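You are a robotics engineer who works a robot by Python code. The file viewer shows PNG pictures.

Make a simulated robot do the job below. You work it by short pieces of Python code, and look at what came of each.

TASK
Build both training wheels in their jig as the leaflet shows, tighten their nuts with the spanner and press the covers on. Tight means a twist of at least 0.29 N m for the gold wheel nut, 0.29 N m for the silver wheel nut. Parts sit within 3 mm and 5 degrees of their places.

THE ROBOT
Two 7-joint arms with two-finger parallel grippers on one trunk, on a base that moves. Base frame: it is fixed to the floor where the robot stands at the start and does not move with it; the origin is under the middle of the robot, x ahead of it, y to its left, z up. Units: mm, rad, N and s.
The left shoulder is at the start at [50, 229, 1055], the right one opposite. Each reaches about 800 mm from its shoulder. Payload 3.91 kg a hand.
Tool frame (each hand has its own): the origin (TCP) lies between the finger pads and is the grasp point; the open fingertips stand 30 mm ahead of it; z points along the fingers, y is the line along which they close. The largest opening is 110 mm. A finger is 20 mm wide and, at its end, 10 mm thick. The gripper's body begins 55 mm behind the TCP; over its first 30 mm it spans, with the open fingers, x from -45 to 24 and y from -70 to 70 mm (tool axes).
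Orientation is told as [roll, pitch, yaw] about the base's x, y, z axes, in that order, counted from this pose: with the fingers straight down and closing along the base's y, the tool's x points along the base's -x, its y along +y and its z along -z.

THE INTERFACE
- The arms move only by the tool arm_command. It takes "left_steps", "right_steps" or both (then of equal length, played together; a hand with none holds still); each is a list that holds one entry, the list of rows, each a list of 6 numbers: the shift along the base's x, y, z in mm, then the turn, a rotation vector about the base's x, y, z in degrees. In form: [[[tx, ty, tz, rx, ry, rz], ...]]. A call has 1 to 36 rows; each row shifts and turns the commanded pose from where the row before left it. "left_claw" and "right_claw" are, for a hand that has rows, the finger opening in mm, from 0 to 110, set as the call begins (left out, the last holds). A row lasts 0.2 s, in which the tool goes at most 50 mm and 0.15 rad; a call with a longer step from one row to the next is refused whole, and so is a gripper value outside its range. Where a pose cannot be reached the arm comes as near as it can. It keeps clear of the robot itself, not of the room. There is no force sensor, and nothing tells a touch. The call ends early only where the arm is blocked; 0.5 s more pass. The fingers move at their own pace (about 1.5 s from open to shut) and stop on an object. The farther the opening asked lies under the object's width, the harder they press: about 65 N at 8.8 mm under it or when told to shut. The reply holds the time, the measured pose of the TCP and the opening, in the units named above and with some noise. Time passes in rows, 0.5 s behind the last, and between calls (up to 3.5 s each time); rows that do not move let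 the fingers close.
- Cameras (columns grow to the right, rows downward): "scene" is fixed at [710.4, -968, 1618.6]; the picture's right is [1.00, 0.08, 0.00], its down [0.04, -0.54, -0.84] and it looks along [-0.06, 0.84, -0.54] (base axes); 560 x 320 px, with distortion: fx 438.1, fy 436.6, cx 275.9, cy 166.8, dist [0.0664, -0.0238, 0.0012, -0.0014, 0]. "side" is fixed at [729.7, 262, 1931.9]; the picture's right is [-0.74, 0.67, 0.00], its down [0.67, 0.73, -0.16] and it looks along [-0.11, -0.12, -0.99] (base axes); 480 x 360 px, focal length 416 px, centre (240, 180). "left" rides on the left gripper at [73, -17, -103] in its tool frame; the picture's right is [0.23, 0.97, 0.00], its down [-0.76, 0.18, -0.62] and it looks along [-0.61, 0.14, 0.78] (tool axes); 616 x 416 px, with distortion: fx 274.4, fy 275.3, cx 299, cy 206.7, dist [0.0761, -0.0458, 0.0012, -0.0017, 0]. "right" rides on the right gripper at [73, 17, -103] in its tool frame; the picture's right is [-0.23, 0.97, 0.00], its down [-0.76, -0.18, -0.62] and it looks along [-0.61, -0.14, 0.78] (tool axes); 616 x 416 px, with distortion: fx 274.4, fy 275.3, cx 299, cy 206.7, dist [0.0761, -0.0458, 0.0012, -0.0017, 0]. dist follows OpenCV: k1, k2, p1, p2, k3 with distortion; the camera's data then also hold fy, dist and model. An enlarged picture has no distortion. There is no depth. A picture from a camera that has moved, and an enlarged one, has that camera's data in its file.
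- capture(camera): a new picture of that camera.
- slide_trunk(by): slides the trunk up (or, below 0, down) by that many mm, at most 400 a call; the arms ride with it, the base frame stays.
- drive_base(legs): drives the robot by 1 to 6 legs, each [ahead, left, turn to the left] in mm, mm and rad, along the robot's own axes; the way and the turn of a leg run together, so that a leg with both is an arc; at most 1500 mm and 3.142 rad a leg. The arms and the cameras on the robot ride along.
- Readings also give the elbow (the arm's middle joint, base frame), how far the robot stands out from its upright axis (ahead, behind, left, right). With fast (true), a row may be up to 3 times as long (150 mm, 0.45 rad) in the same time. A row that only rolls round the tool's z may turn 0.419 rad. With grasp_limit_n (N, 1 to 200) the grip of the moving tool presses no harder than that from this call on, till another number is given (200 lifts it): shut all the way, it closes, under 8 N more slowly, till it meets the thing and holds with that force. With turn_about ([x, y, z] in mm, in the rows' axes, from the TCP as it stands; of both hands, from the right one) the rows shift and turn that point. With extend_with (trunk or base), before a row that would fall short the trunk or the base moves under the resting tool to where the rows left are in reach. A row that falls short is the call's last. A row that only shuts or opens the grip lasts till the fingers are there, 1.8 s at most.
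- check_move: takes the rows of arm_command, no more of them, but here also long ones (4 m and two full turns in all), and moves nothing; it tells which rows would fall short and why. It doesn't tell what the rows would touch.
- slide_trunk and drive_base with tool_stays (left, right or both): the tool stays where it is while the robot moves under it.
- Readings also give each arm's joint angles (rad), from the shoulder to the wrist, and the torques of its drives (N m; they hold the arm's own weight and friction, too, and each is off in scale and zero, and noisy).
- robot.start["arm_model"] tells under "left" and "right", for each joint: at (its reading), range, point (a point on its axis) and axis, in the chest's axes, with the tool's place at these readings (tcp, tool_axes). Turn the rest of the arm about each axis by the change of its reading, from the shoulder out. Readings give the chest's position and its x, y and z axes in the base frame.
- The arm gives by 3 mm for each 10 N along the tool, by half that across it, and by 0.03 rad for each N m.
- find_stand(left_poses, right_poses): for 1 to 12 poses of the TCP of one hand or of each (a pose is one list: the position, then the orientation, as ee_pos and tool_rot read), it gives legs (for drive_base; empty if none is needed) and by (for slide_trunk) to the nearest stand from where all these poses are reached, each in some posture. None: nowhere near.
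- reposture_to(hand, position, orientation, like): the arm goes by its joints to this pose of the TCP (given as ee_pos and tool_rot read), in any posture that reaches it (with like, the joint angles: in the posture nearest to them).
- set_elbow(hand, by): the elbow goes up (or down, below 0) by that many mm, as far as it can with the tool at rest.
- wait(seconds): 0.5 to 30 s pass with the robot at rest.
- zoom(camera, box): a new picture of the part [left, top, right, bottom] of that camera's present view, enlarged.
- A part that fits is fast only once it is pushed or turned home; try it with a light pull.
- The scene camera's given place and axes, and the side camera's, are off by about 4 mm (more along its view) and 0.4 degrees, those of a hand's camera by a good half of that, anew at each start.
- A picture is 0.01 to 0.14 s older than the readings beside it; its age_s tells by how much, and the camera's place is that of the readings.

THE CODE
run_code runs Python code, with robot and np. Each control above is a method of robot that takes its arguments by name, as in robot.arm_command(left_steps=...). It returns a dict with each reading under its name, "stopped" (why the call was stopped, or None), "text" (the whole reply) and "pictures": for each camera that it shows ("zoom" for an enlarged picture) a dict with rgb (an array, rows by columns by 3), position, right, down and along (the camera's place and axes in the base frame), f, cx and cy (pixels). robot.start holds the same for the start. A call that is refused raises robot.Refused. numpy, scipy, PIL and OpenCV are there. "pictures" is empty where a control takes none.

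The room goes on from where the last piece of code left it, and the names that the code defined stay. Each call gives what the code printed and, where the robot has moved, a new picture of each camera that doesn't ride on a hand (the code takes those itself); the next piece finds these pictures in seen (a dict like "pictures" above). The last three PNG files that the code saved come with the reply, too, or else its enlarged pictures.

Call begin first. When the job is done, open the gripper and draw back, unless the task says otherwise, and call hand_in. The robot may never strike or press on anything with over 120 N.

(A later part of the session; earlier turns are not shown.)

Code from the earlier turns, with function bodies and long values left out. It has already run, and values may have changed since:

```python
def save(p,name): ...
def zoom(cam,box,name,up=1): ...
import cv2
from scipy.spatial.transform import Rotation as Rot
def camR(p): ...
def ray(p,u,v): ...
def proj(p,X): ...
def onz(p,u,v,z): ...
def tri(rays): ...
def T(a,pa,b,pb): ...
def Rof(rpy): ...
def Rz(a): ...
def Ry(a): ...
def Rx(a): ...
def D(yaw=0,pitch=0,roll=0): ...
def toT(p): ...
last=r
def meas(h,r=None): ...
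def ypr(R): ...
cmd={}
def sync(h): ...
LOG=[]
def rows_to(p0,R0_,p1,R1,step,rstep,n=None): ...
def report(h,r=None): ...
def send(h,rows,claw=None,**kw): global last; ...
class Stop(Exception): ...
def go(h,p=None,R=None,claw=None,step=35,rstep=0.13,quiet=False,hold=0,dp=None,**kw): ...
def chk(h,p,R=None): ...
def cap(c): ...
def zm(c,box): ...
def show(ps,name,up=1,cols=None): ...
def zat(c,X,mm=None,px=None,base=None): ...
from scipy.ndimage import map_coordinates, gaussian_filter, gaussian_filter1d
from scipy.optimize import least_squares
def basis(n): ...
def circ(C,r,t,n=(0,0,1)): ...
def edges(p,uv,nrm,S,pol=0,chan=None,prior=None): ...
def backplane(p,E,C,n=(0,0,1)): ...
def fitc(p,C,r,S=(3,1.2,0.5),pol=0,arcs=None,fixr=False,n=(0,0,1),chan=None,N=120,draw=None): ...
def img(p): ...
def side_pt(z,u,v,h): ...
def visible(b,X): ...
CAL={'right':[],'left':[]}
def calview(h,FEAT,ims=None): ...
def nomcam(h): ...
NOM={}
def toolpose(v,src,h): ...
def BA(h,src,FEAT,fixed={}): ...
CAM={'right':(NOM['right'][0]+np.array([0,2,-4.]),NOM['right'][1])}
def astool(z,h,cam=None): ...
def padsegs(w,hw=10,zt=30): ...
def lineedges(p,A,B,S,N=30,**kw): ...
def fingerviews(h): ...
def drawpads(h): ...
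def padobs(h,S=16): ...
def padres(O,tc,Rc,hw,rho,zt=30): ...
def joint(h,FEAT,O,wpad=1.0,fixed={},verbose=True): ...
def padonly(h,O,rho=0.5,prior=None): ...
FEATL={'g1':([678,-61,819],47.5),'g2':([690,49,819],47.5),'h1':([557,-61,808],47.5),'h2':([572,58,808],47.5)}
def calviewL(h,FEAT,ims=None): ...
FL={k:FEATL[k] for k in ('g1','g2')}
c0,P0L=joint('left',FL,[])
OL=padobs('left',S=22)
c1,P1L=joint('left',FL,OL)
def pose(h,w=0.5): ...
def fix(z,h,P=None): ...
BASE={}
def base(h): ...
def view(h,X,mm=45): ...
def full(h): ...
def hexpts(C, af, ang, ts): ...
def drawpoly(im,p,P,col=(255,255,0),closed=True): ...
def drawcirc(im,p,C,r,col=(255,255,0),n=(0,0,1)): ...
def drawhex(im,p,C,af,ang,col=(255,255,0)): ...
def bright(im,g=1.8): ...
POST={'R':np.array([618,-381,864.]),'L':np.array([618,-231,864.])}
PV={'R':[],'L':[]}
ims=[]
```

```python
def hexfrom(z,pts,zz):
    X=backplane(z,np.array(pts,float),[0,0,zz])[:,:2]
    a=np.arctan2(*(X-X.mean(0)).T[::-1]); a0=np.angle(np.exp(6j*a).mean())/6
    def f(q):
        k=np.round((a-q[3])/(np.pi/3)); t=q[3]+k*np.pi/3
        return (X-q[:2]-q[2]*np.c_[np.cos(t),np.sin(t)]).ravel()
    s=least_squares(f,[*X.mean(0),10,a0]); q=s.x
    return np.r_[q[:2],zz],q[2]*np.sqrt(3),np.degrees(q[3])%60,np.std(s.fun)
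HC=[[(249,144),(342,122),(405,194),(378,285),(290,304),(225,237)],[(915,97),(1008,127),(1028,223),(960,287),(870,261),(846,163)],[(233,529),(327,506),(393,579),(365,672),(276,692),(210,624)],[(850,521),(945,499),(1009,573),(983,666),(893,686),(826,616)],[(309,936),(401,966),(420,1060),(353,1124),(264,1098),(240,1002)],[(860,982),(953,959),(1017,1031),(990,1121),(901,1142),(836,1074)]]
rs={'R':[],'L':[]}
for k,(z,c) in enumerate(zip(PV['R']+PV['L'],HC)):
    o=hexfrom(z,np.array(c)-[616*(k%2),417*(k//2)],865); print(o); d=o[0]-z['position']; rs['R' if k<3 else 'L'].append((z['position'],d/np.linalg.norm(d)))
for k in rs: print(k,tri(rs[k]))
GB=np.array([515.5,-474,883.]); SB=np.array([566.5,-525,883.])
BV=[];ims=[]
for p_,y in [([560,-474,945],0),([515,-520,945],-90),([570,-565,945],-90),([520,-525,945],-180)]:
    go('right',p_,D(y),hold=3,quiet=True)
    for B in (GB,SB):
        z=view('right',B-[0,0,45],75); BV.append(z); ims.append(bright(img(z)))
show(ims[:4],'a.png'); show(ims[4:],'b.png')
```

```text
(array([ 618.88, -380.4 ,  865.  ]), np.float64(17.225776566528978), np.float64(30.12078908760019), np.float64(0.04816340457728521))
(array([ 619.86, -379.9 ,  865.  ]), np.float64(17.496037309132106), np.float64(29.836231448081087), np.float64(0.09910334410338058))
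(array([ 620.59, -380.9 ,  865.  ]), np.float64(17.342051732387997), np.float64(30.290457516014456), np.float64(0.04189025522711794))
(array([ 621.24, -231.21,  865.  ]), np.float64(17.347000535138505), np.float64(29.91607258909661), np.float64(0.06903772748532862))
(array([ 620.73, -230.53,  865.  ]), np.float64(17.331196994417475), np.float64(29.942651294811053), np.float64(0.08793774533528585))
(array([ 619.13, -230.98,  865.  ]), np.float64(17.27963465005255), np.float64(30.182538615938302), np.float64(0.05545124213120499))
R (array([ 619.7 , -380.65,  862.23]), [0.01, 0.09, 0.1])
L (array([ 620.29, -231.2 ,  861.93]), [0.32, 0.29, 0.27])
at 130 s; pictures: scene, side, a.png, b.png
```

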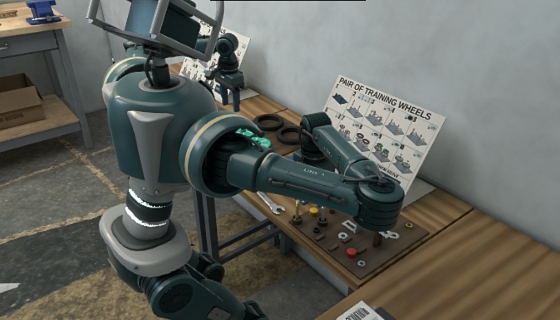

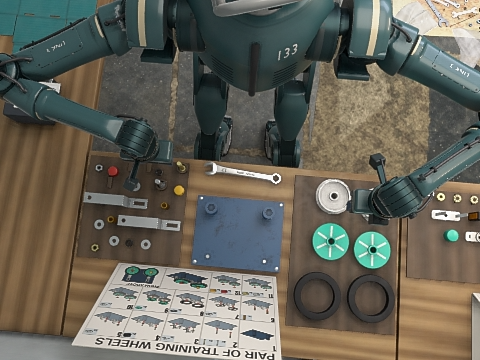

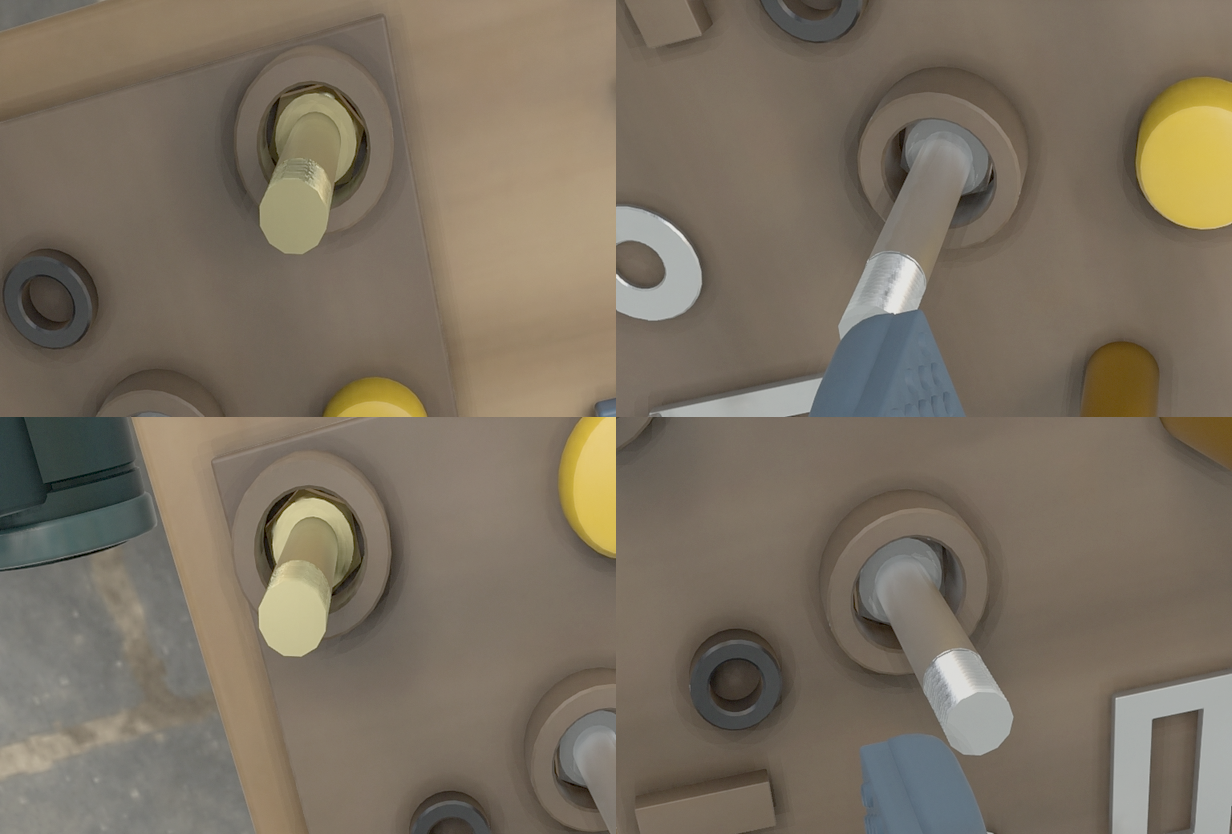

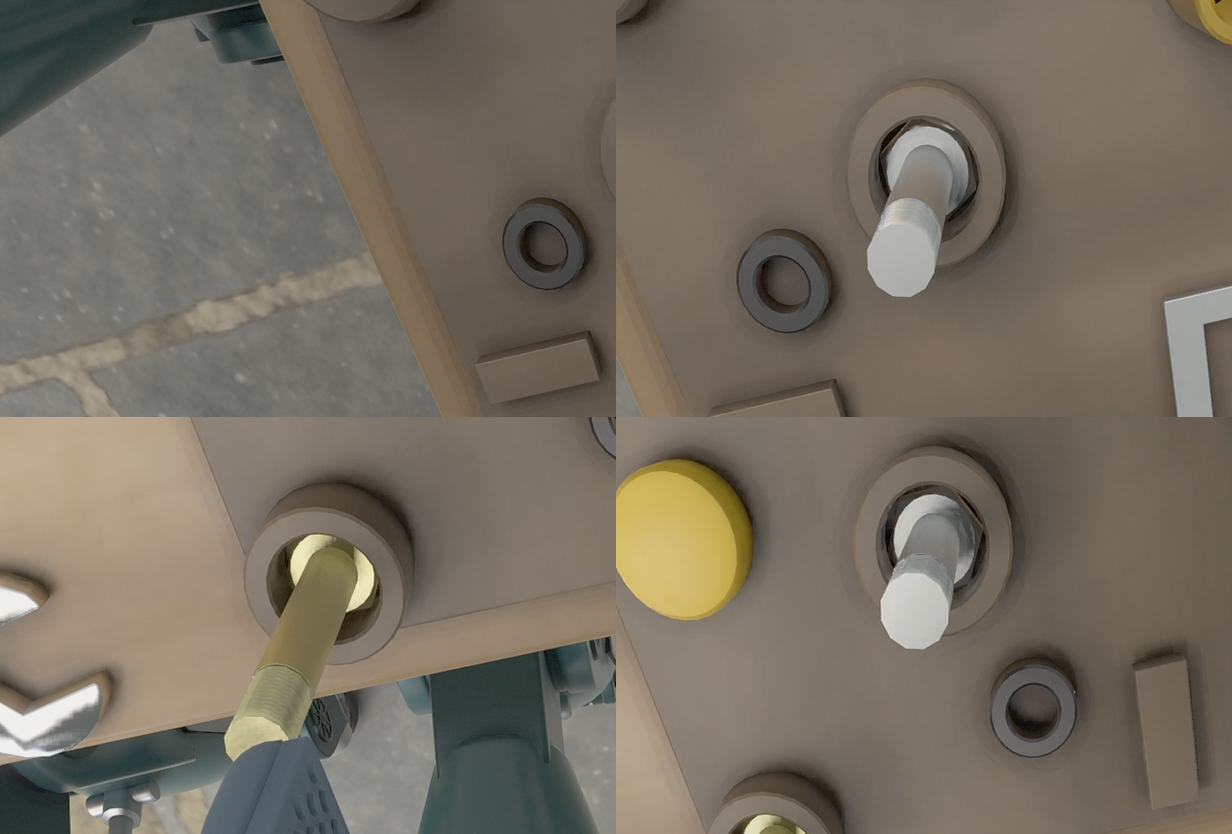

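```python
POST={'R':np.array([619.7,-380.65,862.6]),'L':np.array([620.3,-231.1,862.6])}
def rayto(z,X): d=np.array(X)-z['position']; return z['position'],d/np.linalg.norm(d)
for nm,L in (('g',[(0,(294,216)),(2,(293,622-417)),(4,(258,738-417))]),('s',[(3,(979-616,721-417)),(5,(901-616,259)),(7,(915-616,611-417))])):
    rr=[]
    for k,(u,v) in L:
        z=BV[k]; X=onz(z,u,v,883); f=fitc(z,X,4.9,S=(0.8,0.4)); print(nm,f); rr.append(rayto(z,f['C']))
    print(tri(rr))
go('right',[516,-474,945],D(0),claw=36,hold=3)
z=view('right',GB,45); im=bright(img(z)); print(fitc(z,GB,4.9,S=(2,0.8,0.4),draw=im)); show([im,full('right')],'a.png')
```

```text
g {'C': array([ 516.16, -473.9 ,  883.  ]), 'r': 4.9604258007645905, 'inl': np.float64(0.82), 'rms': 0.062}
g {'C': array([ 515.31, -474.33,  883.  ]), 'r': 4.927068057420436, 'inl': np.float64(0.86), 'rms': 0.056}
g {'C': array([ 495.15, -525.06,  883.  ]), 'r': 4.5669088223163605, 'inl': np.float64(0.32), 'rms': 0.083}
(array([ 515.32, -485.73,  916.3 ]), [16.17, 16.92, 32.2])
s {'C': array([ 566.11, -525.14,  883.  ]), 'r': 4.8715860364573, 'inl': np.float64(0.86), 'rms': 0.054}
s {'C': array([ 565.68, -525.6 ,  883.  ]), 'r': 4.931861911171216, 'inl': np.float64(0.77), 'rms': 0.06}
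s {'C': array([ 566.  , -525.86,  883.  ]), 'r': 4.893210665176395, 'inl': np.float64(0.98), 'rms': 0.047}
(array([ 565.92, -525.64,  882.42]), [0.38, 0.32, 0.16])
right t=135.6 pos [ 516.25 -471.86  944.8 ] ypr [-0.14  0.17  0.  ] err [ 0.25  2.14 -0.2 ] rerr [ 0.    0.17 -0.14] w 36.0 q [1.438, 0.942, -1.471, 2.416, -1.627, 1.623, -1.665] 
{'C': array([ 515.37, -474.51,  883.  ]), 'r': 5.042190336692281, 'inl': np.float64(0.68), 'rms': 0.071}
at 136 s; pictures: scene, side, a.png
```

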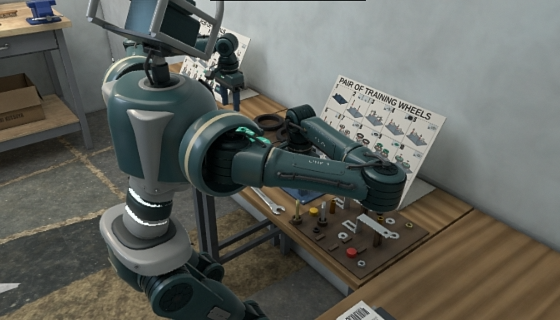

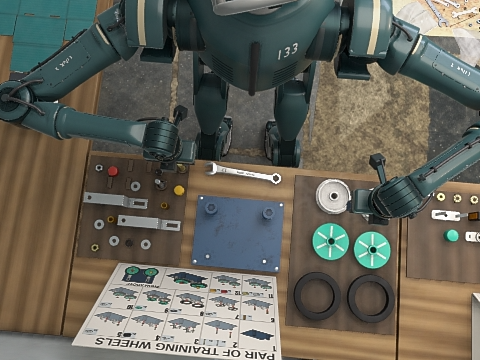

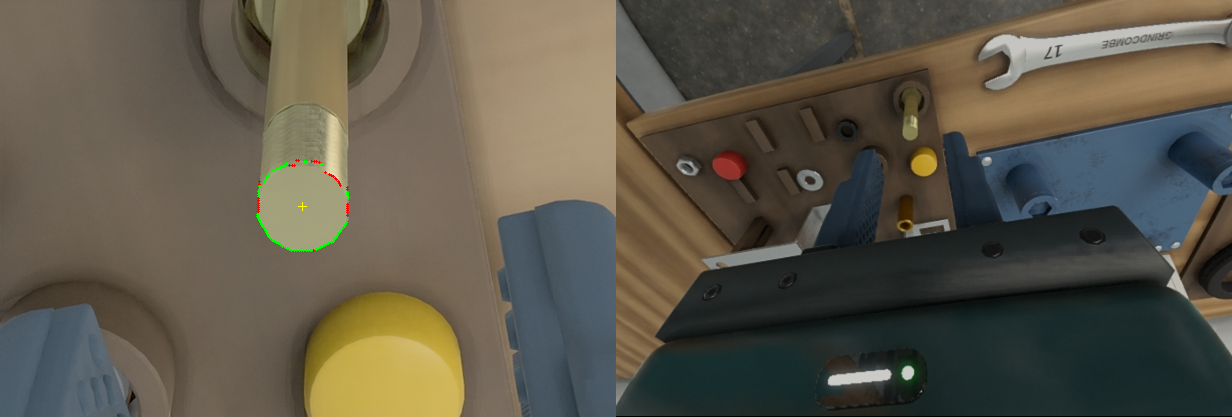

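```python
GB=np.array([515.6,-474.2,882.5]); SB=np.array([565.9,-525.6,882.5])
def intool(z,X): p,R=z['tool']; return R.T@(np.array(X)-p)
go('right',[515.6,-475,890],hold=3,step=20)
z=view('right',GB,45); im=bright(img(z)); f=fitc(z,GB,4.9,S=(2,0.8,0.4),draw=im); print(f,intool(z,f['C'])); show([im,full('right')],'a.png')
```

```text
right t=136.9 pos [ 515.46 -473.3   888.5 ] ypr [-0.14  0.17  0.  ] err [-0.14  1.7  -1.5 ] rerr [ 0.    0.17 -0.14] w 36.0 q [1.311, 0.942, -1.566, 2.389, -1.824, 1.541, -1.682] 
{'C': array([ 515.3 , -474.73,  882.5 ]), 'r': 4.860564825422408, 'inl': np.float64(0.92), 'rms': 0.049} [ 0.21 -0.57  6.75]
at 137 s; pictures: scene, side, a.png
```

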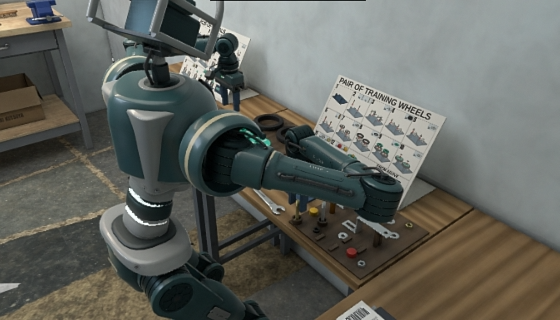

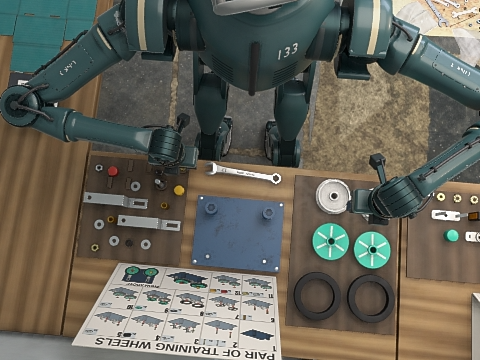

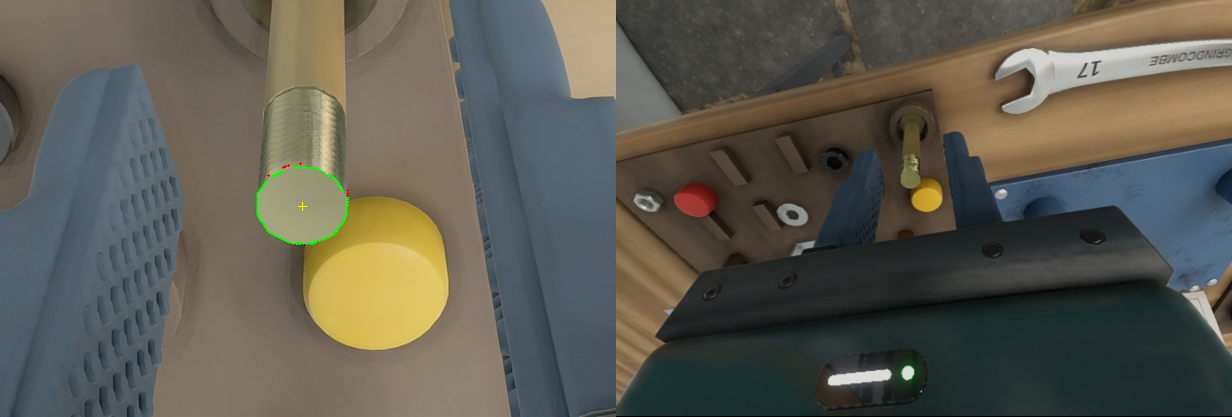

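```python
go('right',[515.5,-475.5,883],hold=1,step=10)
go('right',claw=0,hold=6,grasp_limit_n=25)
go('right',dp=[0,0,25],step=6)
go('right',[515.5,-475.5,965],hold=2,step=20)
def obspose(X,az,dist=120,dz=30,tilt=45):
    # az: direction (deg, table frame) in which the hand looks
    a=np.array([np.cos(np.radians(az)),np.sin(np.radians(az)),0])
    return np.array(X,float)-a*dist+[0,0,dz], D(az,-tilt)
for nm,az in (('L',-90),('L',-60),('R',-60),('R',-45),('R',-120)):
    p_,R_=obspose(POST[nm],az,dz=40); print(nm,az,p_,R_[:,2]); chk('left',p_,R_)
z=view('right',cmd['right'][0]+[0,0,-50],70); show([bright(img(z)),full('right')],'a.png')
```

```text
right t=137.5 pos [ 516.53 -473.47  883.5 ] ypr [-0.14 -0.11  0.17] err [1.03 2.03 0.5 ] rerr [ 0.17 -0.11 -0.14] w 36.0 q [1.297, 0.942, -1.576, 2.382, -1.847, 1.531, -1.684] 
right t=140.4 pos [ 516.23 -472.92  881.9 ] ypr [-0.14 -0.11  0.06] err [ 0.73  2.58 -1.1 ] rerr [ 0.06 -0.11 -0.14] w 9.0 q [1.295, 0.944, -1.576, 2.384, -1.848, 1.531, -1.686] 
right t=141.7 pos [ 516.05 -473.7   907.6 ] ypr [-0.09  0.    0.11] err [ 0.55  1.8  -0.4 ] rerr [ 0.11 -0.   -0.09] w 9.0 q [1.389, 0.953, -1.557, 2.407, -1.74, 1.559, -1.677] 
right t=142.8 pos [ 514.49 -473.77  964.8 ] ypr [-0.2   0.    0.11] err [-1.01  1.73 -0.2 ] rerr [ 0.11 -0.   -0.2 ] w 9.0 q [1.506, 0.944, -1.435, 2.419, -1.532, 1.653, -1.66] 
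L -90 [ 620.3 -111.1  902.6] [ 0.   -0.71 -0.71]
every row is in reach
L -60 [ 560.3  -127.18  902.6 ] [ 0.35 -0.61 -0.71]
every row is in reach
R -60 [ 559.7  -276.73  902.6 ] [ 0.35 -0.61 -0.71]
every row is in reach
R -45 [ 534.85 -295.8   902.6 ] [ 0.5  -0.5  -0.71]
every row is in reach
R -120 [ 679.7  -276.73  902.6 ] [-0.35 -0.61 -0.71]
every row is in reach
at 143 s; pictures: scene, side, a.png
```

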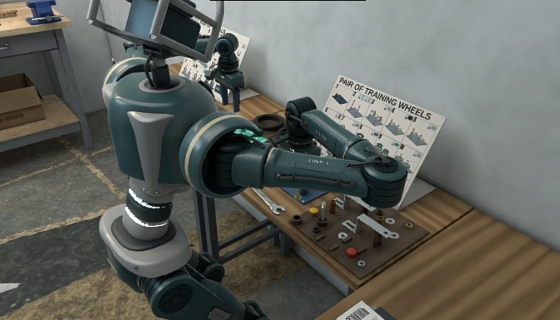

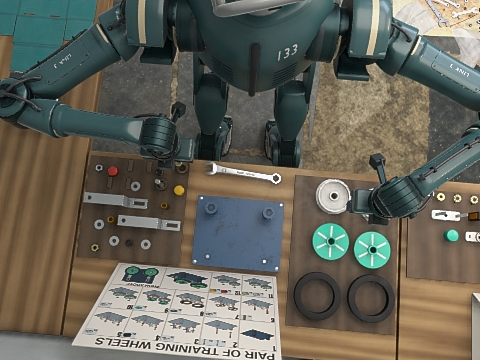

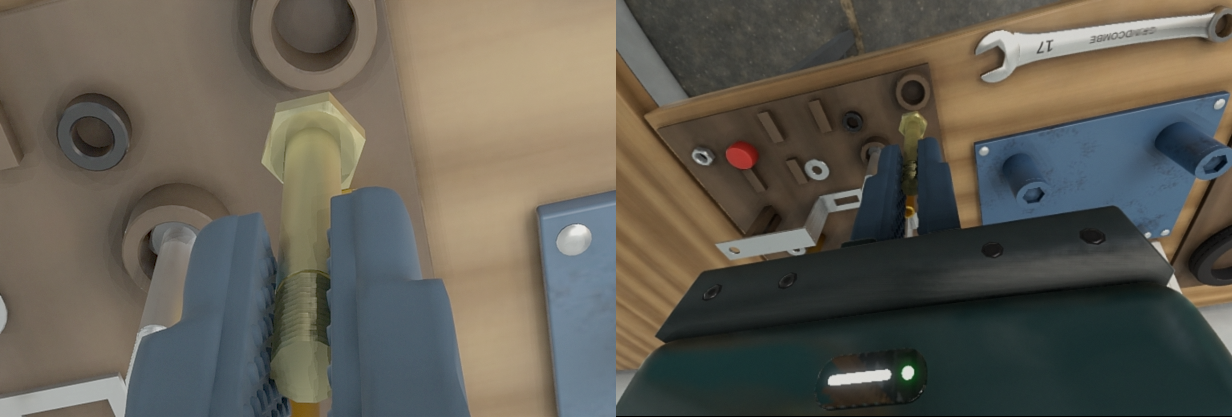

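```python
go('right',[620.3,-231.1,975],step=30)
go('right',[620.3,-231.1,948],hold=3,step=15)
p_,R_=obspose(POST['L'],-90,dist=135,dz=45)
go('left',p_+[0,30,70],R_,claw=110)
go('left',p_,hold=3)
a=view('right',POST['L']+[0,0,5],45); b=view('left',POST['L']+[0,0,10],60)
show([bright(img(a)),bright(img(b)),full('right'),full('left')],'a.png')
```

```text
right t=145.2 pos [ 619.46 -229.31  972.5 ] ypr [-0.2   0.06  0.06] err [-0.84  1.79 -2.5 ] rerr [ 0.06  0.06 -0.2 ] w 9.0 q [1.557, 0.056, -1.485, 1.552, -1.585, 1.656, -1.637] 
right t=146.3 pos [ 621.34 -228.59  946.2 ] ypr [-0.2   0.    0.06] err [ 1.04  2.51 -1.8 ] rerr [ 0.06 -0.   -0.2 ] w 9.0 q [1.517, 0.058, -1.524, 1.552, -1.627, 1.613, -1.641] 
left t=149.5 pos [620.49 -64.65 977.  ] ypr [-90.56 -45.38   0.11] err [ 0.19  1.45 -0.6 ] rerr [-0.38 -0.08 -0.47] w 110.0 q [1.267, 1.304, -1.318, 1.913, 2.185, -1.157, -1.141] 
left t=150.7 pos [619.75 -94.26 907.2 ] ypr [-90.21 -45.21   0.11] err [-0.55  1.84 -0.4 ] rerr [-0.21 -0.08 -0.13] w 110.0 q [1.194, 1.22, -1.445, 1.909, 2.1, -0.97, -1.175]
at 151 s; pictures: scene, side, a.png
```

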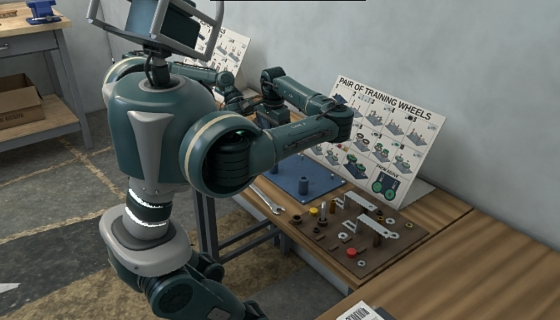

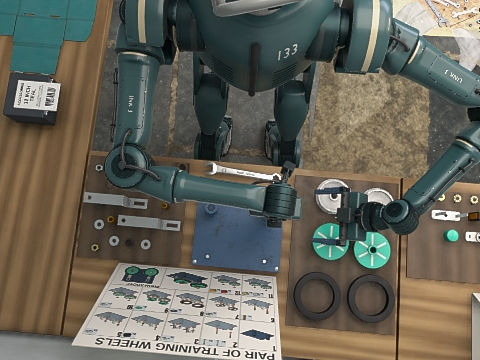

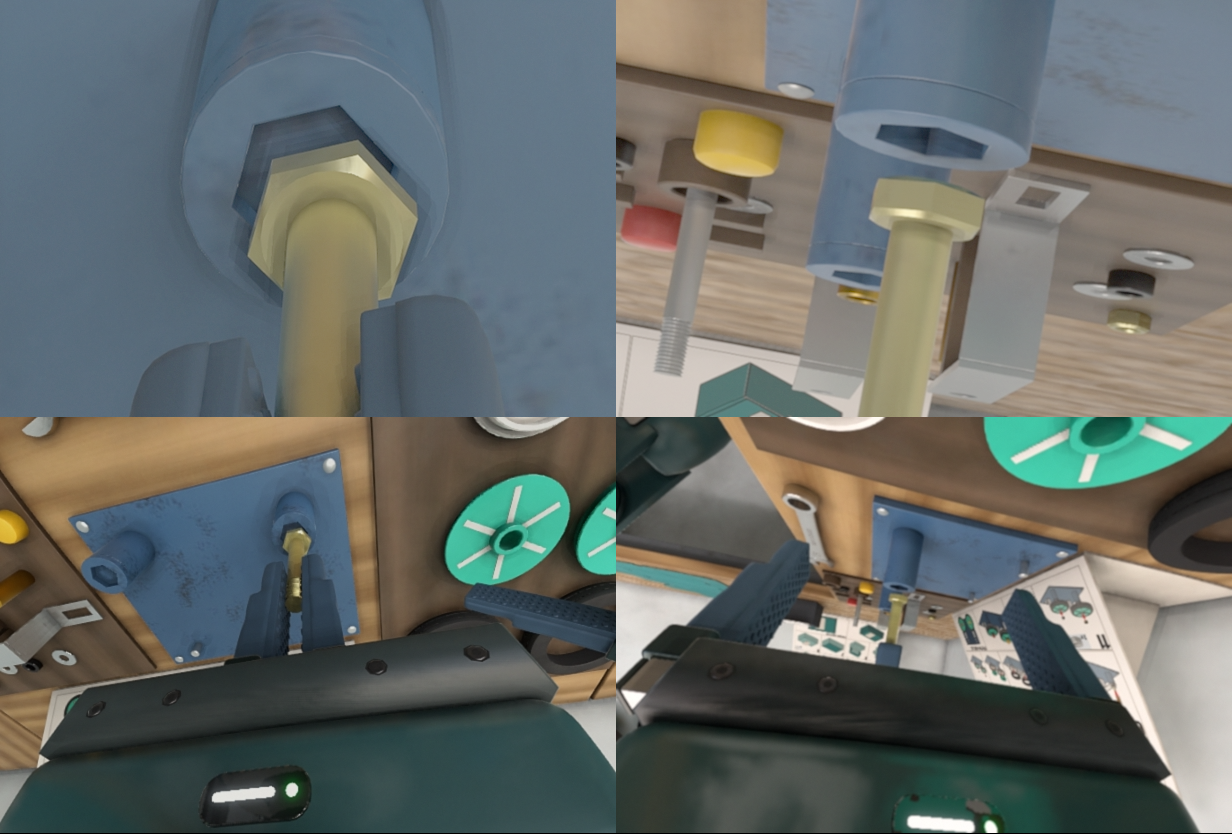

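```python
def samp(z,P,shape):
    uv=proj(z,P)-0.5
    return cv2.remap(img(z),uv[:,0].reshape(shape).astype(np.float32),uv[:,1].reshape(shape).astype(np.float32),cv2.INTER_LINEAR)
def latdir(z,X):
    a=np.array(X,float)-z['position']; a[2]=0; a/=np.linalg.norm(a); return np.array([a[1],-a[0],0])  # to the right in an upright view
def rectraw(z,X,w,z0,z1,s):
    L=latdir(z,X); us=(np.arange(int(2*w*s))+.5)/s-w; vs=z1-(np.arange(int((z1-z0)*s))+.5)/s
    U,V=np.meshgrid(us,vs); P=np.array([X[0],X[1],0.])+U.reshape(-1,1)*L+V.reshape(-1,1)*np.array([0,0,1.])
    return samp(z,P,U.shape),us,vs
def rect(z,X,w=25,z0=None,z1=None,s=10,g=1.5,marks=()):
    z0=X[2]-20 if z0 is None else z0; z1=X[2]+20 if z1 is None else z1
    im,us,vs=rectraw(z,X,w,z0,z1,s); im=np.ascontiguousarray(bright(im,g))
    for k in range(int(np.ceil(z0/5))*5,int(z1)+1,5):
        y=int((z1-k)*s); cv2.line(im,(0,y),(8,y),(255,255,0),1)
        if k%10==0: cv2.putText(im,str(k),(10,y+4),cv2.FONT_HERSHEY_SIMPLEX,0.4,(255,255,0),1)
    for k in range(-int(w//5)*5,int(w)+1,5):
        x=int((k+w)*s); cv2.line(im,(x,im.shape[0]-(16 if k==0 else 8)),(x,im.shape[0]),(255,255,0),1)
    for (u,za,zb) in marks: cv2.line(im,(int((u+w)*s),int((z1-za)*s)),(int((u+w)*s),int((z1-zb)*s)),(255,0,0),1)
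    return im
def plan(z,X,w=25,s=8,g=1.5):
    # seen from above, d up, l to the left
    t=(np.arange(int(2*w*s))+.5)/s-w; U,V=np.meshgrid(t,t)
    P=np.array(X,float)+np.c_[-V.ravel(),-U.ravel(),0*U.ravel()]
    im=np.ascontiguousarray(bright(samp(z,P,U.shape),g)); c=int(w*s); cv2.drawMarker(im,(c,c),(255,255,0),cv2.MARKER_CROSS,11,1); return im
def cyl(z,X,r,za,zb,S=3,tol=0.4,marks=None):
    """lateral centre of an upright cylinder near X, from its silhouette between heights za, zb"""
    s=20; im,us,vs=rectraw(z,X,r+S+2,za,zb,s); f=im.astype(float)
    g=np.linalg.norm(gaussian_filter1d(gaussian_filter1d(f,4,axis=0),2.0,axis=1,order=1),axis=2); g=np.median(g,0)*s/1.732/4
    gs=np.sqrt(g); best=None
    for i in np.where(np.abs(us+r)<S)[0]:
        js=np.where((np.abs(us-us[i]-2*r)<2*tol))[0]
        if not len(js): continue
        j=js[gs[js].argmax()]; sc=gs[i]*gs[j]
        if best is None or sc>best[0]: best=(sc,i,j)
    _,i,j=best; u=(us[i]+us[j])/2
    if marks is not None: marks+= [(us[i],za,zb),(us[j],za,zb)]
    return dict(u=round(float(u),2),r=round(float(us[j]-us[i])/2,2),g=(round(float(g[i]),1),round(float(g[j]),1)))
X=POST['L']; ma=[];mb=[]
print(cyl(a,X,5,885,900,marks=ma),cyl(a,X,15.7,850,860,marks=ma),latdir(a,X))
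print(cyl(b,X,5,880,890,marks=mb),cyl(b,X,5,895,905,marks=mb),cyl(b,X,15.7,845,855,marks=mb),latdir(b,X))
print(fitc(a,X,15.6,S=(2,1,0.4),arcs=[(60,300)]))
show([rect(a,X,25,830,910,s=7,marks=ma),rect(b,X,25,830,910,s=7,marks=mb),plan(a,X,20,10)],'a.png',cols=3)
```

```text
{'u': -2.9, 'r': 4.93, 'g': (4.8, 8.0)} {'u': -0.88, 'r': 16.05, 'g': (7.8, 8.1)} [-0.28 -0.96  0.  ]
{'u': -0.6, 'r': 5.07, 'g': (19.9, 19.4)} {'u': -1.25, 'r': 5.38, 'g': (15.2, 6.5)} {'u': 0.27, 'r': 15.7, 'g': (5.5, 8.3)} [-1.   -0.07  0.  ]
{'C': array([ 620.35, -230.3 ,  862.6 ]), 'r': 15.726382907842183, 'inl': np.float64(0.86), 'rms': 0.065}
at 151 s; pictures: a.png
```

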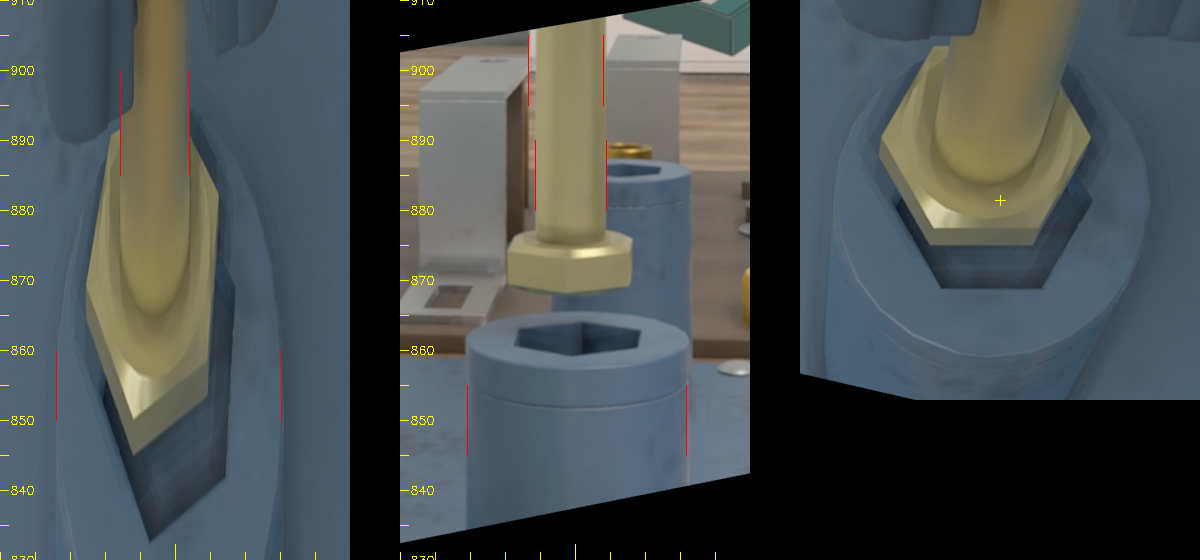

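```python
def solve2(L1,u1,L2,u2): return np.linalg.solve(np.array([L1[:2],L2[:2]]),[u1,u2])
def boltoff(X,ob='left'):
    a=view('right',X+[0,0,5],45); b=view(ob,X+[0,0,10],60); ma=[];mb=[]
    f=fitc(a,X,15.7,S=(2,1,0.4),arcs=[(60,300)]); La=latdir(a,X); Lb=latdir(b,X)
    zb=cmd['right'][0][2]-76.5
    ca=cyl(a,X,5,zb+9,zb+18,marks=ma,tol=0.25); cb=cyl(b,X,5,zb+9,zb+18,marks=mb,tol=0.25); pb=cyl(b,X,15.8,854,859,marks=mb)
    o=solve2(La,ca['u']-(f['C']-X)@La,Lb,cb['u']-pb['u']); print(f,ca,cb,pb,'offset',o)
    show([rect(b,X,25,845,900,s=8,marks=mb),plan(a,X,20,10),bright(img(a))[:,100:500]],'a.png',cols=3)
    return o
go('right',dp=[-1,-1.9,-5.5],hold=3,step=3)
o=boltoff(POST['L'])
```

```text
right t=151.8 pos [ 619.79 -230.43  940.2 ] ypr [-0.26  0.    0.06] err [ 0.49  2.57 -2.3 ] rerr [ 0.06 -0.   -0.26] w 9.0 q [1.508, 0.063, -1.531, 1.56, -1.634, 1.606, -1.637] 
{'C': array([ 619.71, -230.53,  862.6 ]), 'r': 15.69428762062403, 'inl': np.float64(0.82), 'rms': 0.061} {'u': -0.6, 'r': 5.03, 'g': (8.0, 17.7)} {'u': 0.77, 'r': 5.05, 'g': (25.3, 20.4)} {'u': 0.4, 'r': 15.57, 'g': (5.4, 6.2)} offset [-0.39  0.31]
at 152 s; pictures: scene, side, a.png
```

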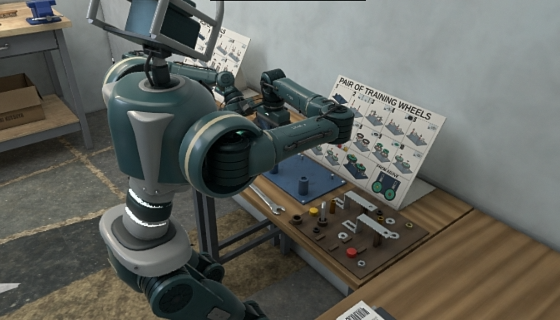

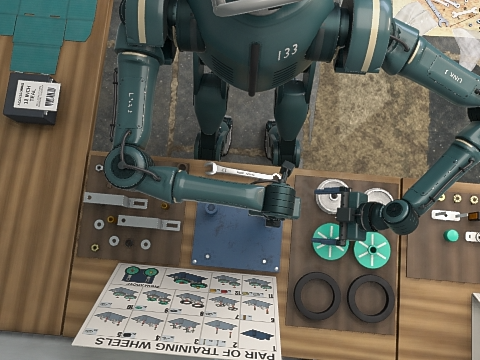

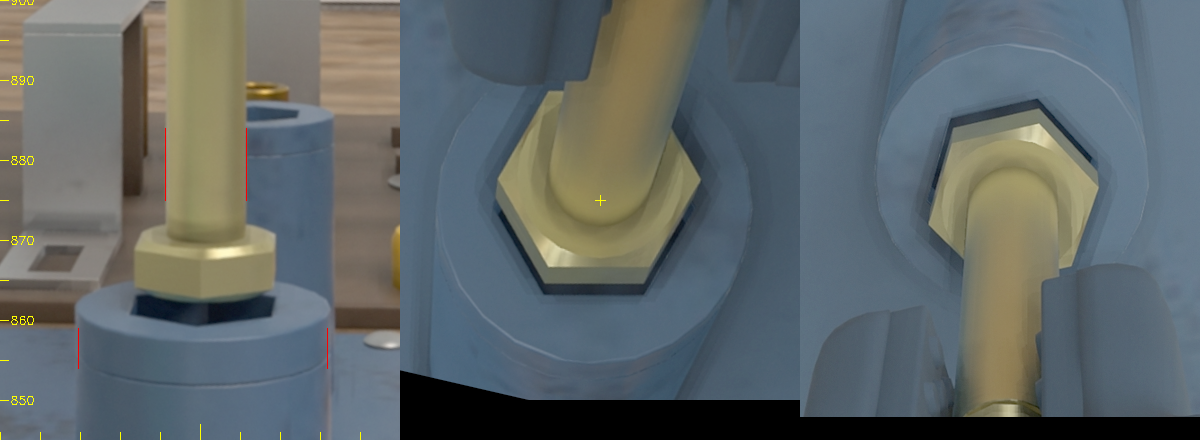

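```python
go('right',dp=[0.3,-0.3,-1.5],hold=3,step=3)
o=boltoff(POST['L'])
if np.abs(o).max()>0.15: go('right',dp=[-o[0],-o[1],0],hold=2)
go('right',dp=[0,0,-5],hold=3,step=1)
o=boltoff(POST['L'])
```

```text
right t=152.7 pos [ 619.67 -231.    939.9 ] ypr [-0.26  0.    0.06] err [ 0.07  2.3  -1.1 ] rerr [ 0.06 -0.   -0.26] w 9.0 q [1.506, 0.065, -1.532, 1.56, -1.635, 1.604, -1.639] 
{'C': array([ 619.08, -230.62,  862.6 ]), 'r': 15.760216963729727, 'inl': np.float64(0.86), 'rms': 0.065} {'u': 0.03, 'r': 5.0, 'g': (8.8, 16.5)} {'u': -0.05, 'r': 5.03, 'g': (23.8, 19.3)} {'u': 0.47, 'r': 15.5, 'g': (4.7, 5.9)} offset [ 0.54 -0.33]
right t=153.4 pos [ 619.64 -230.15  939.8 ] ypr [-0.26  0.    0.06] err [ 0.58  2.82 -1.2 ] rerr [ 0.06 -0.   -0.26] w 9.0 q [1.506, 0.063, -1.532, 1.56, -1.635, 1.604, -1.637] 
right t=155.1 pos [ 618.62 -231.25  935.6 ] ypr [-0.09  0.11 -0.  ] err [-0.43  1.71 -0.4 ] rerr [ 0.    0.11 -0.09] w 9.0 q [1.497, 0.063, -1.539, 1.56, -1.644, 1.597, -1.637] 
{'C': array([ 619.22, -232.33,  862.6 ]), 'r': 15.839664249305843, 'inl': np.float64(0.84), 'rms': 0.062} {'u': 1.43, 'r': 5.05, 'g': (10.8, 15.2)} {'u': 0.6, 'r': 5.03, 'g': (24.4, 18.6)} {'u': 0.38, 'r': 15.55, 'g': (5.4, 6.1)} offset [-0.22  0.06]
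at 155 s; pictures: scene, side, a.png
```

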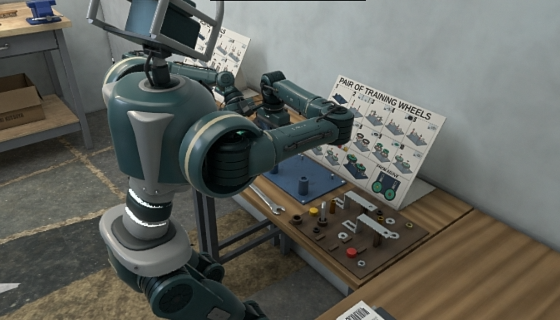

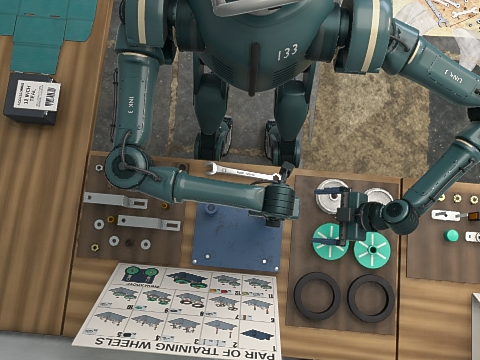

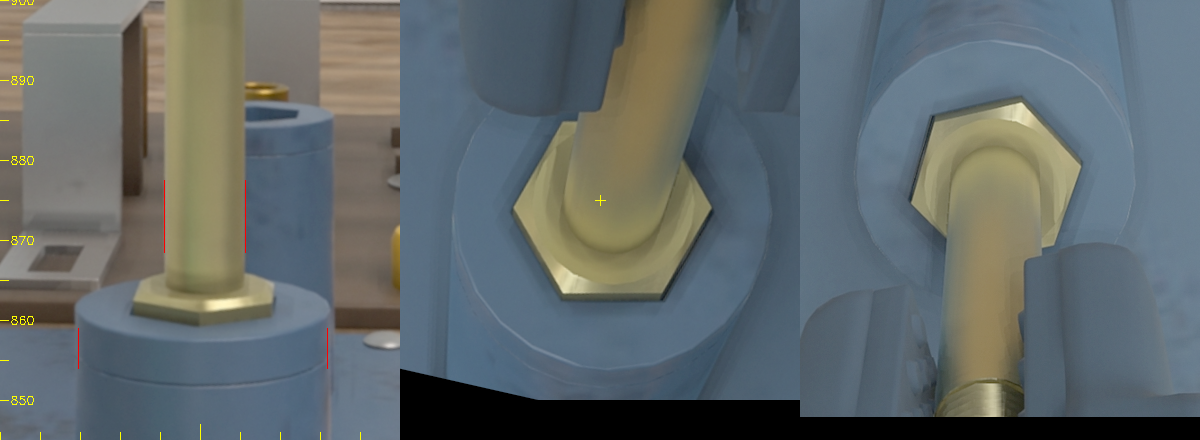

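```python
go('right',dp=[0,0,-5],hold=3,step=1)
b1=view('left',POST['L']+[0,0,10],60)
go('right',claw=30,hold=3)
go('right',dp=[0,0,55],hold=2,step=15)
b2=view('left',POST['L']+[0,0,35],100); X=POST['L']
for za in (868,890,915): print(cyl(b2,X,5,za,za+8))
show([rect(b1,X,25,845,900,s=8),rect(b2,X,25,845,945,s=5),bright(img(view('right',X+[0,0,30],60)))[:,100:500]],'a.png',cols=3)
```

```text
right t=156.8 pos [ 619.43 -230.23  933.1 ] ypr [-0.09  0.06  0.11] err [0.37 2.74 2.1 ] rerr [ 0.11  0.06 -0.09] w 9.0 q [1.494, 0.063, -1.543, 1.559, -1.648, 1.592, -1.639] 
right t=158.2 pos [ 619.31 -230.8   929.8 ] ypr [-0.09  0.06  0.11] err [ 0.26  2.17 -1.2 ] rerr [ 0.11  0.06 -0.09] w 30.0 q [1.491, 0.065, -1.546, 1.56, -1.651, 1.588, -1.637] 
right t=159.5 pos [ 619.95 -230.84  986.8 ] ypr [-0.09 -0.06  0.06] err [0.9  2.12 0.8 ] rerr [ 0.06 -0.06 -0.09] w 30.0 q [1.58, 0.059, -1.47, 1.552, -1.566, 1.672, -1.637] 
{'u': 0.6, 'r': 5.08, 'g': (16.5, 12.7)}
{'u': -1.33, 'r': 5.2, 'g': (22.6, 2.1)}
{'u': -0.28, 'r': 5.35, 'g': (32.0, 21.0)}
at 160 s; pictures: scene, side, a.png
```

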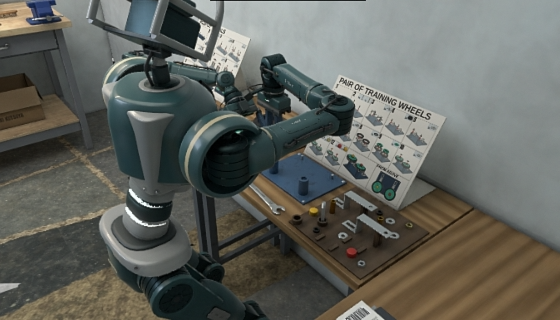

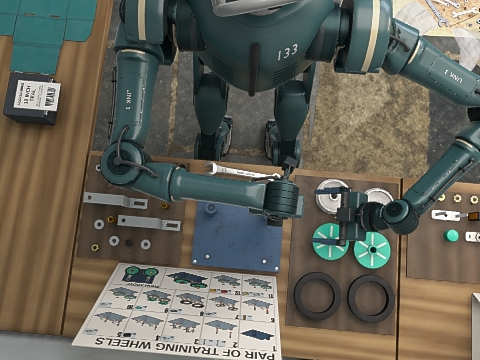

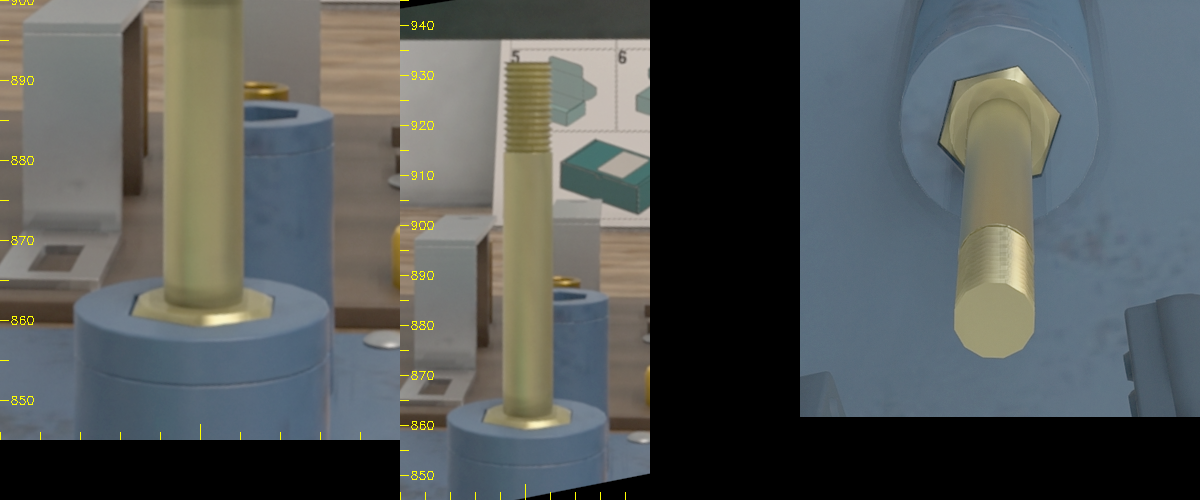

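```python
cmd['right']=(cmd['right'][0]+np.array([0,1.6,-0.7]),cmd['right'][1])
go('right',[620,-330,990],claw=36,quiet=True)
go('right',[SB[0],SB[1],945],D(45),quiet=True)
go('right',[SB[0],SB[1],890],hold=3,step=20)
z=view('right',SB,45); f=fitc(z,SB,4.9,S=(2,0.8,0.4)); e=f['C']-z['tool'][0]; print(f,e)
go('right',dp=[e[0],e[1],-7],hold=2,step=10)
go('right',claw=0,hold=4,grasp_limit_n=25)
go('right',dp=[0,0,25],step=6,quiet=True)
go('right',dp=[0,0,65],step=20,quiet=True)
go('right',[POST['R'][0],POST['R'][1],970],quiet=True)
go('right',[POST['R'][0],POST['R'][1],945],hold=3,step=15)
p_,R_=obspose(POST['R'],-45,dist=135,dz=45)
go('left',dp=[-30,10,70],quiet=True)
go('left',[510,-200,990],R_,quiet=True)
go('left',p_+[0,0,60],R_,quiet=True)
go('left',p_,hold=3)
o=boltoff(POST['R'])
```

```text
right t=163.9 pos [ 567.06 -525.64  890.8 ] ypr [44.95  0.23  0.17] err [ 1.16 -0.04  0.8 ] rerr [-0.04  0.28 -0.05] w 36.1 q [1.335, 1.072, -1.538, 2.231, -1.763, 1.506, -2.756] 
{'C': array([ 566.49, -525.45,  882.5 ]), 'r': 5.206619334291359, 'inl': np.float64(0.57), 'rms': 0.071} [ 0.01  0.17 -7.9 ]
right t=164.5 pos [ 566.47 -525.24  883.6 ] ypr [44.95  0.23  0.17] err [0.57 0.19 0.6 ] rerr [-0.04  0.28 -0.05] w 36.1 q [1.323, 1.07, -1.546, 2.225, -1.78, 1.494, -2.758] 
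right t=167.3 pos [ 566.47 -525.24  883.6 ] ypr [44.95  0.23  0.17] err [0.57 0.19 0.6 ] rerr [-0.04  0.28 -0.05] w 8.8 q [1.323, 1.07, -1.546, 2.225, -1.78, 1.494, -2.758] 
right t=172.2 pos [ 620.29 -380.73  945.4 ] ypr [45.01  0.29  0.11] err [ 0.59 -0.08  0.4 ] rerr [-0.12  0.28  0.01] w 8.8 q [1.48, 0.538, -1.501, 1.918, -1.632, 1.621, -2.545] 
left t=177.3 pos [ 558.68 -234.55  901.  ] ypr [-64.54 -45.26  -0.34] err [34.44 50.64 -6.6 ] rerr [ -0.36   0.05 -19.79] w 110.0 q [1.147, 1.0, -1.562, 2.389, 0.885, -0.749, 0.396] 
{'C': array([ 619.32, -380.75,  862.6 ]), 'r': 15.712599238356932, 'inl': np.float64(0.91), 'rms': 0.067} {'u': -0.25, 'r': 4.88, 'g': (5.6, 14.4)} {'u': 0.32, 'r': 5.0, 'g': (11.5, 11.7)} {'u': 1.1, 'r': 15.93, 'g': (15.1, 18.1)} offset [0.61 0.52]
at 177 s; pictures: scene, side, a.png
```

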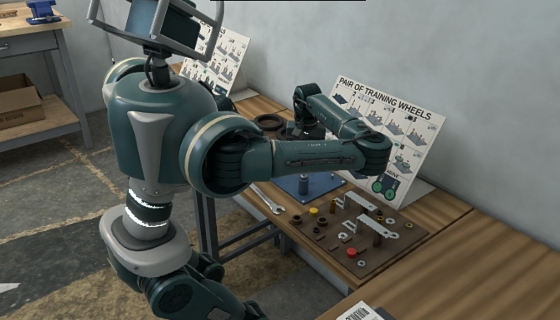

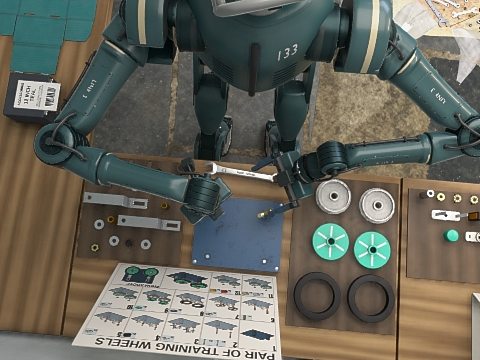

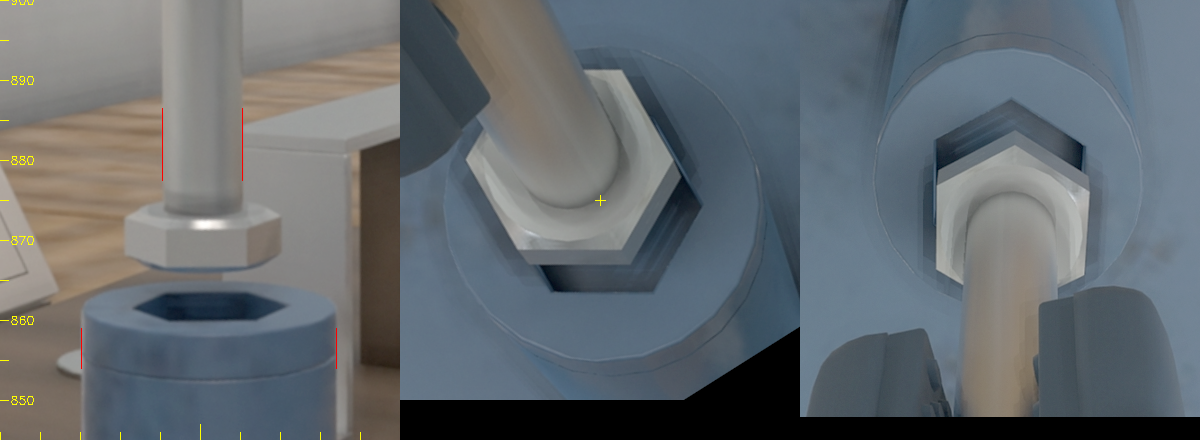

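```python
print(last['text'])
for l in LOG[-4:]: print(l[0],l[1],l[3],ypr(l[2]),ypr(l[4]))
a=zm('side',[245,190,305,235]); b=view('left',POST['L']+[0,0,35],110); c=view('right',POST['L']+[0,0,35],110)
show([a,full('left'),b,c],'a.png')
```

```text
time_s: 177.3
left_ee_pos: [570.0, 205.5, 901.0]
left_tool_rot: [-0.006, -0.79, -0.383]
left_gripper_width: 110.0
left_joint angles: [1.147, 1.0, -1.562, 2.389, 0.885, -0.749, 0.396]
left_joint torques: [7.84, 1.41, 4.65, 2.68, -0.08, 0.72, 0.01]
left_elbow: [195.3, 424.2, 1062.3]
right_ee_pos: [713.2, 139.9, 945.3]
right_tool_rot: [0.002, 0.005, 1.529]
right_gripper_width: 8.8
right_joint angles: [1.491, 0.538, -1.494, 1.92, -1.62, 1.63, -2.543]
right_joint torques: [12.2, 0.98, 6.34, 0.36, 0.05, 0.09, 0.01]
right_elbow: [857.7, -123.5, 1120.7]
left joints allow a turn about the tool's z of: [4.538, -3.491]
trunk travel left (down, up): [-360.0, 143.0]
robot x, y, heading: [364.0, -72.7, 0.751]
stands out: [459.0, 295.0, 537.0, 428.0]
chest position: [365.5, -75.0, 1139.7]
chest axes: [[0.7314, 0.6819, 0.0], [-0.6819, 0.7314, 0.0], [0.0, 0.0, 1.0]]
left [590.3 -86.1 977.6] [591.59 -86.17 978.5 ] [-90. -45.  -0.] [-90.15 -45.15  -0.06]
left [ 510. -200.  990.] [ 545.26 -149.26  985.5 ] [-45. -45.  -0.] [-64.54 -45.26  -0.23]
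left [ 524.24 -285.19  967.6 ] [ 559.94 -236.12  960.7 ] [-45. -45.  -0.] [-64.43 -45.26  -0.34]
left [ 524.24 -285.19  907.6 ] [ 558.68 -234.55  901.  ] [-45. -45.  -0.] [-64.54 -45.26  -0.34]
at 177 s; pictures: a.png
```

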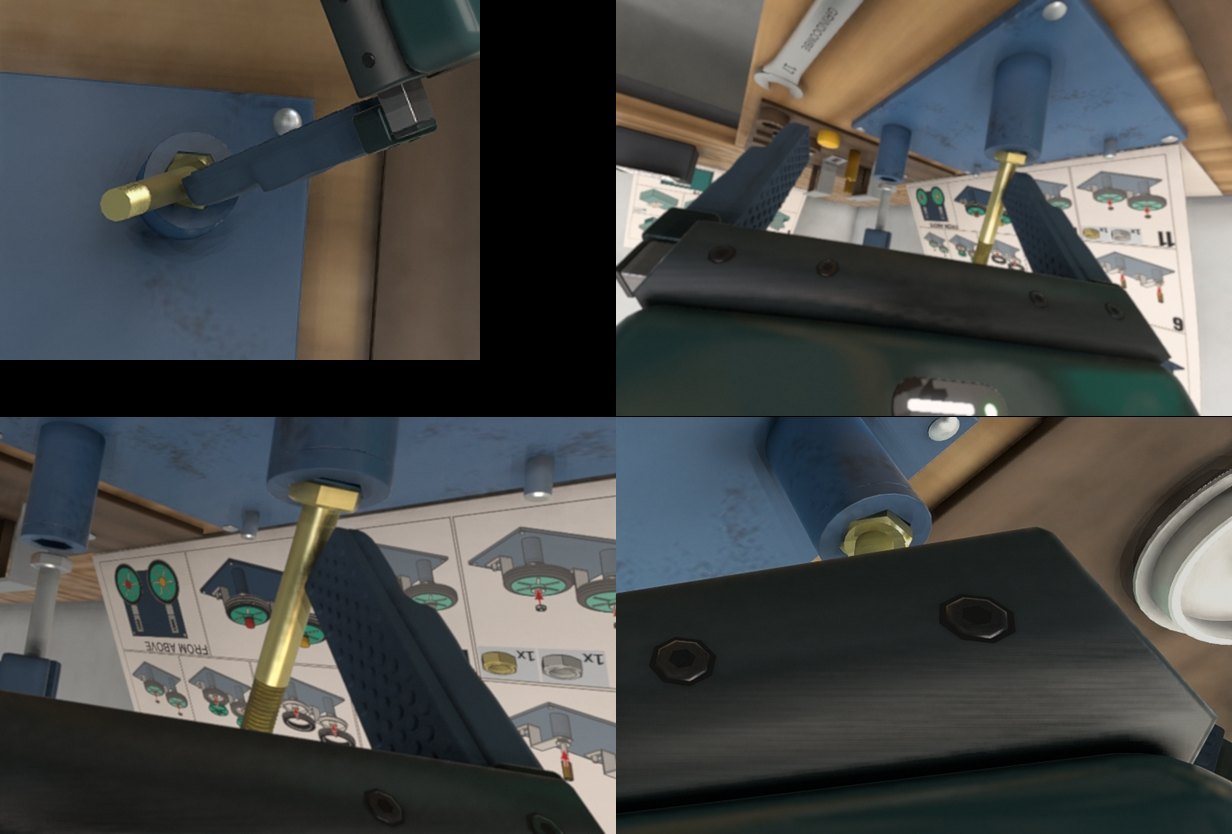

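```python
sync('left')
X=POST['L']
b=view('left',X+[0,0,8],40); b2=view('left',X+[0,0,35],100); c=view('right',X,40)
sa=toT(robot.zoom(camera='side',box=[245,190,305,235])['pictures']['zoom'])
print(onz(sa,118,202,932),onz(sa,190,180,863))
show([rect(b,X,25,845,890,s=10),rect(b2,X,30,845,935,s=5),plan(c,X,22,10)],'a.png',cols=3); print(latdir(b,X))
```

```text
[ 634.6  -260.37  932.  ] [ 620.03 -235.07  863.  ]
[-0.62 -0.79  0.  ]
at 177 s; pictures: a.png
```

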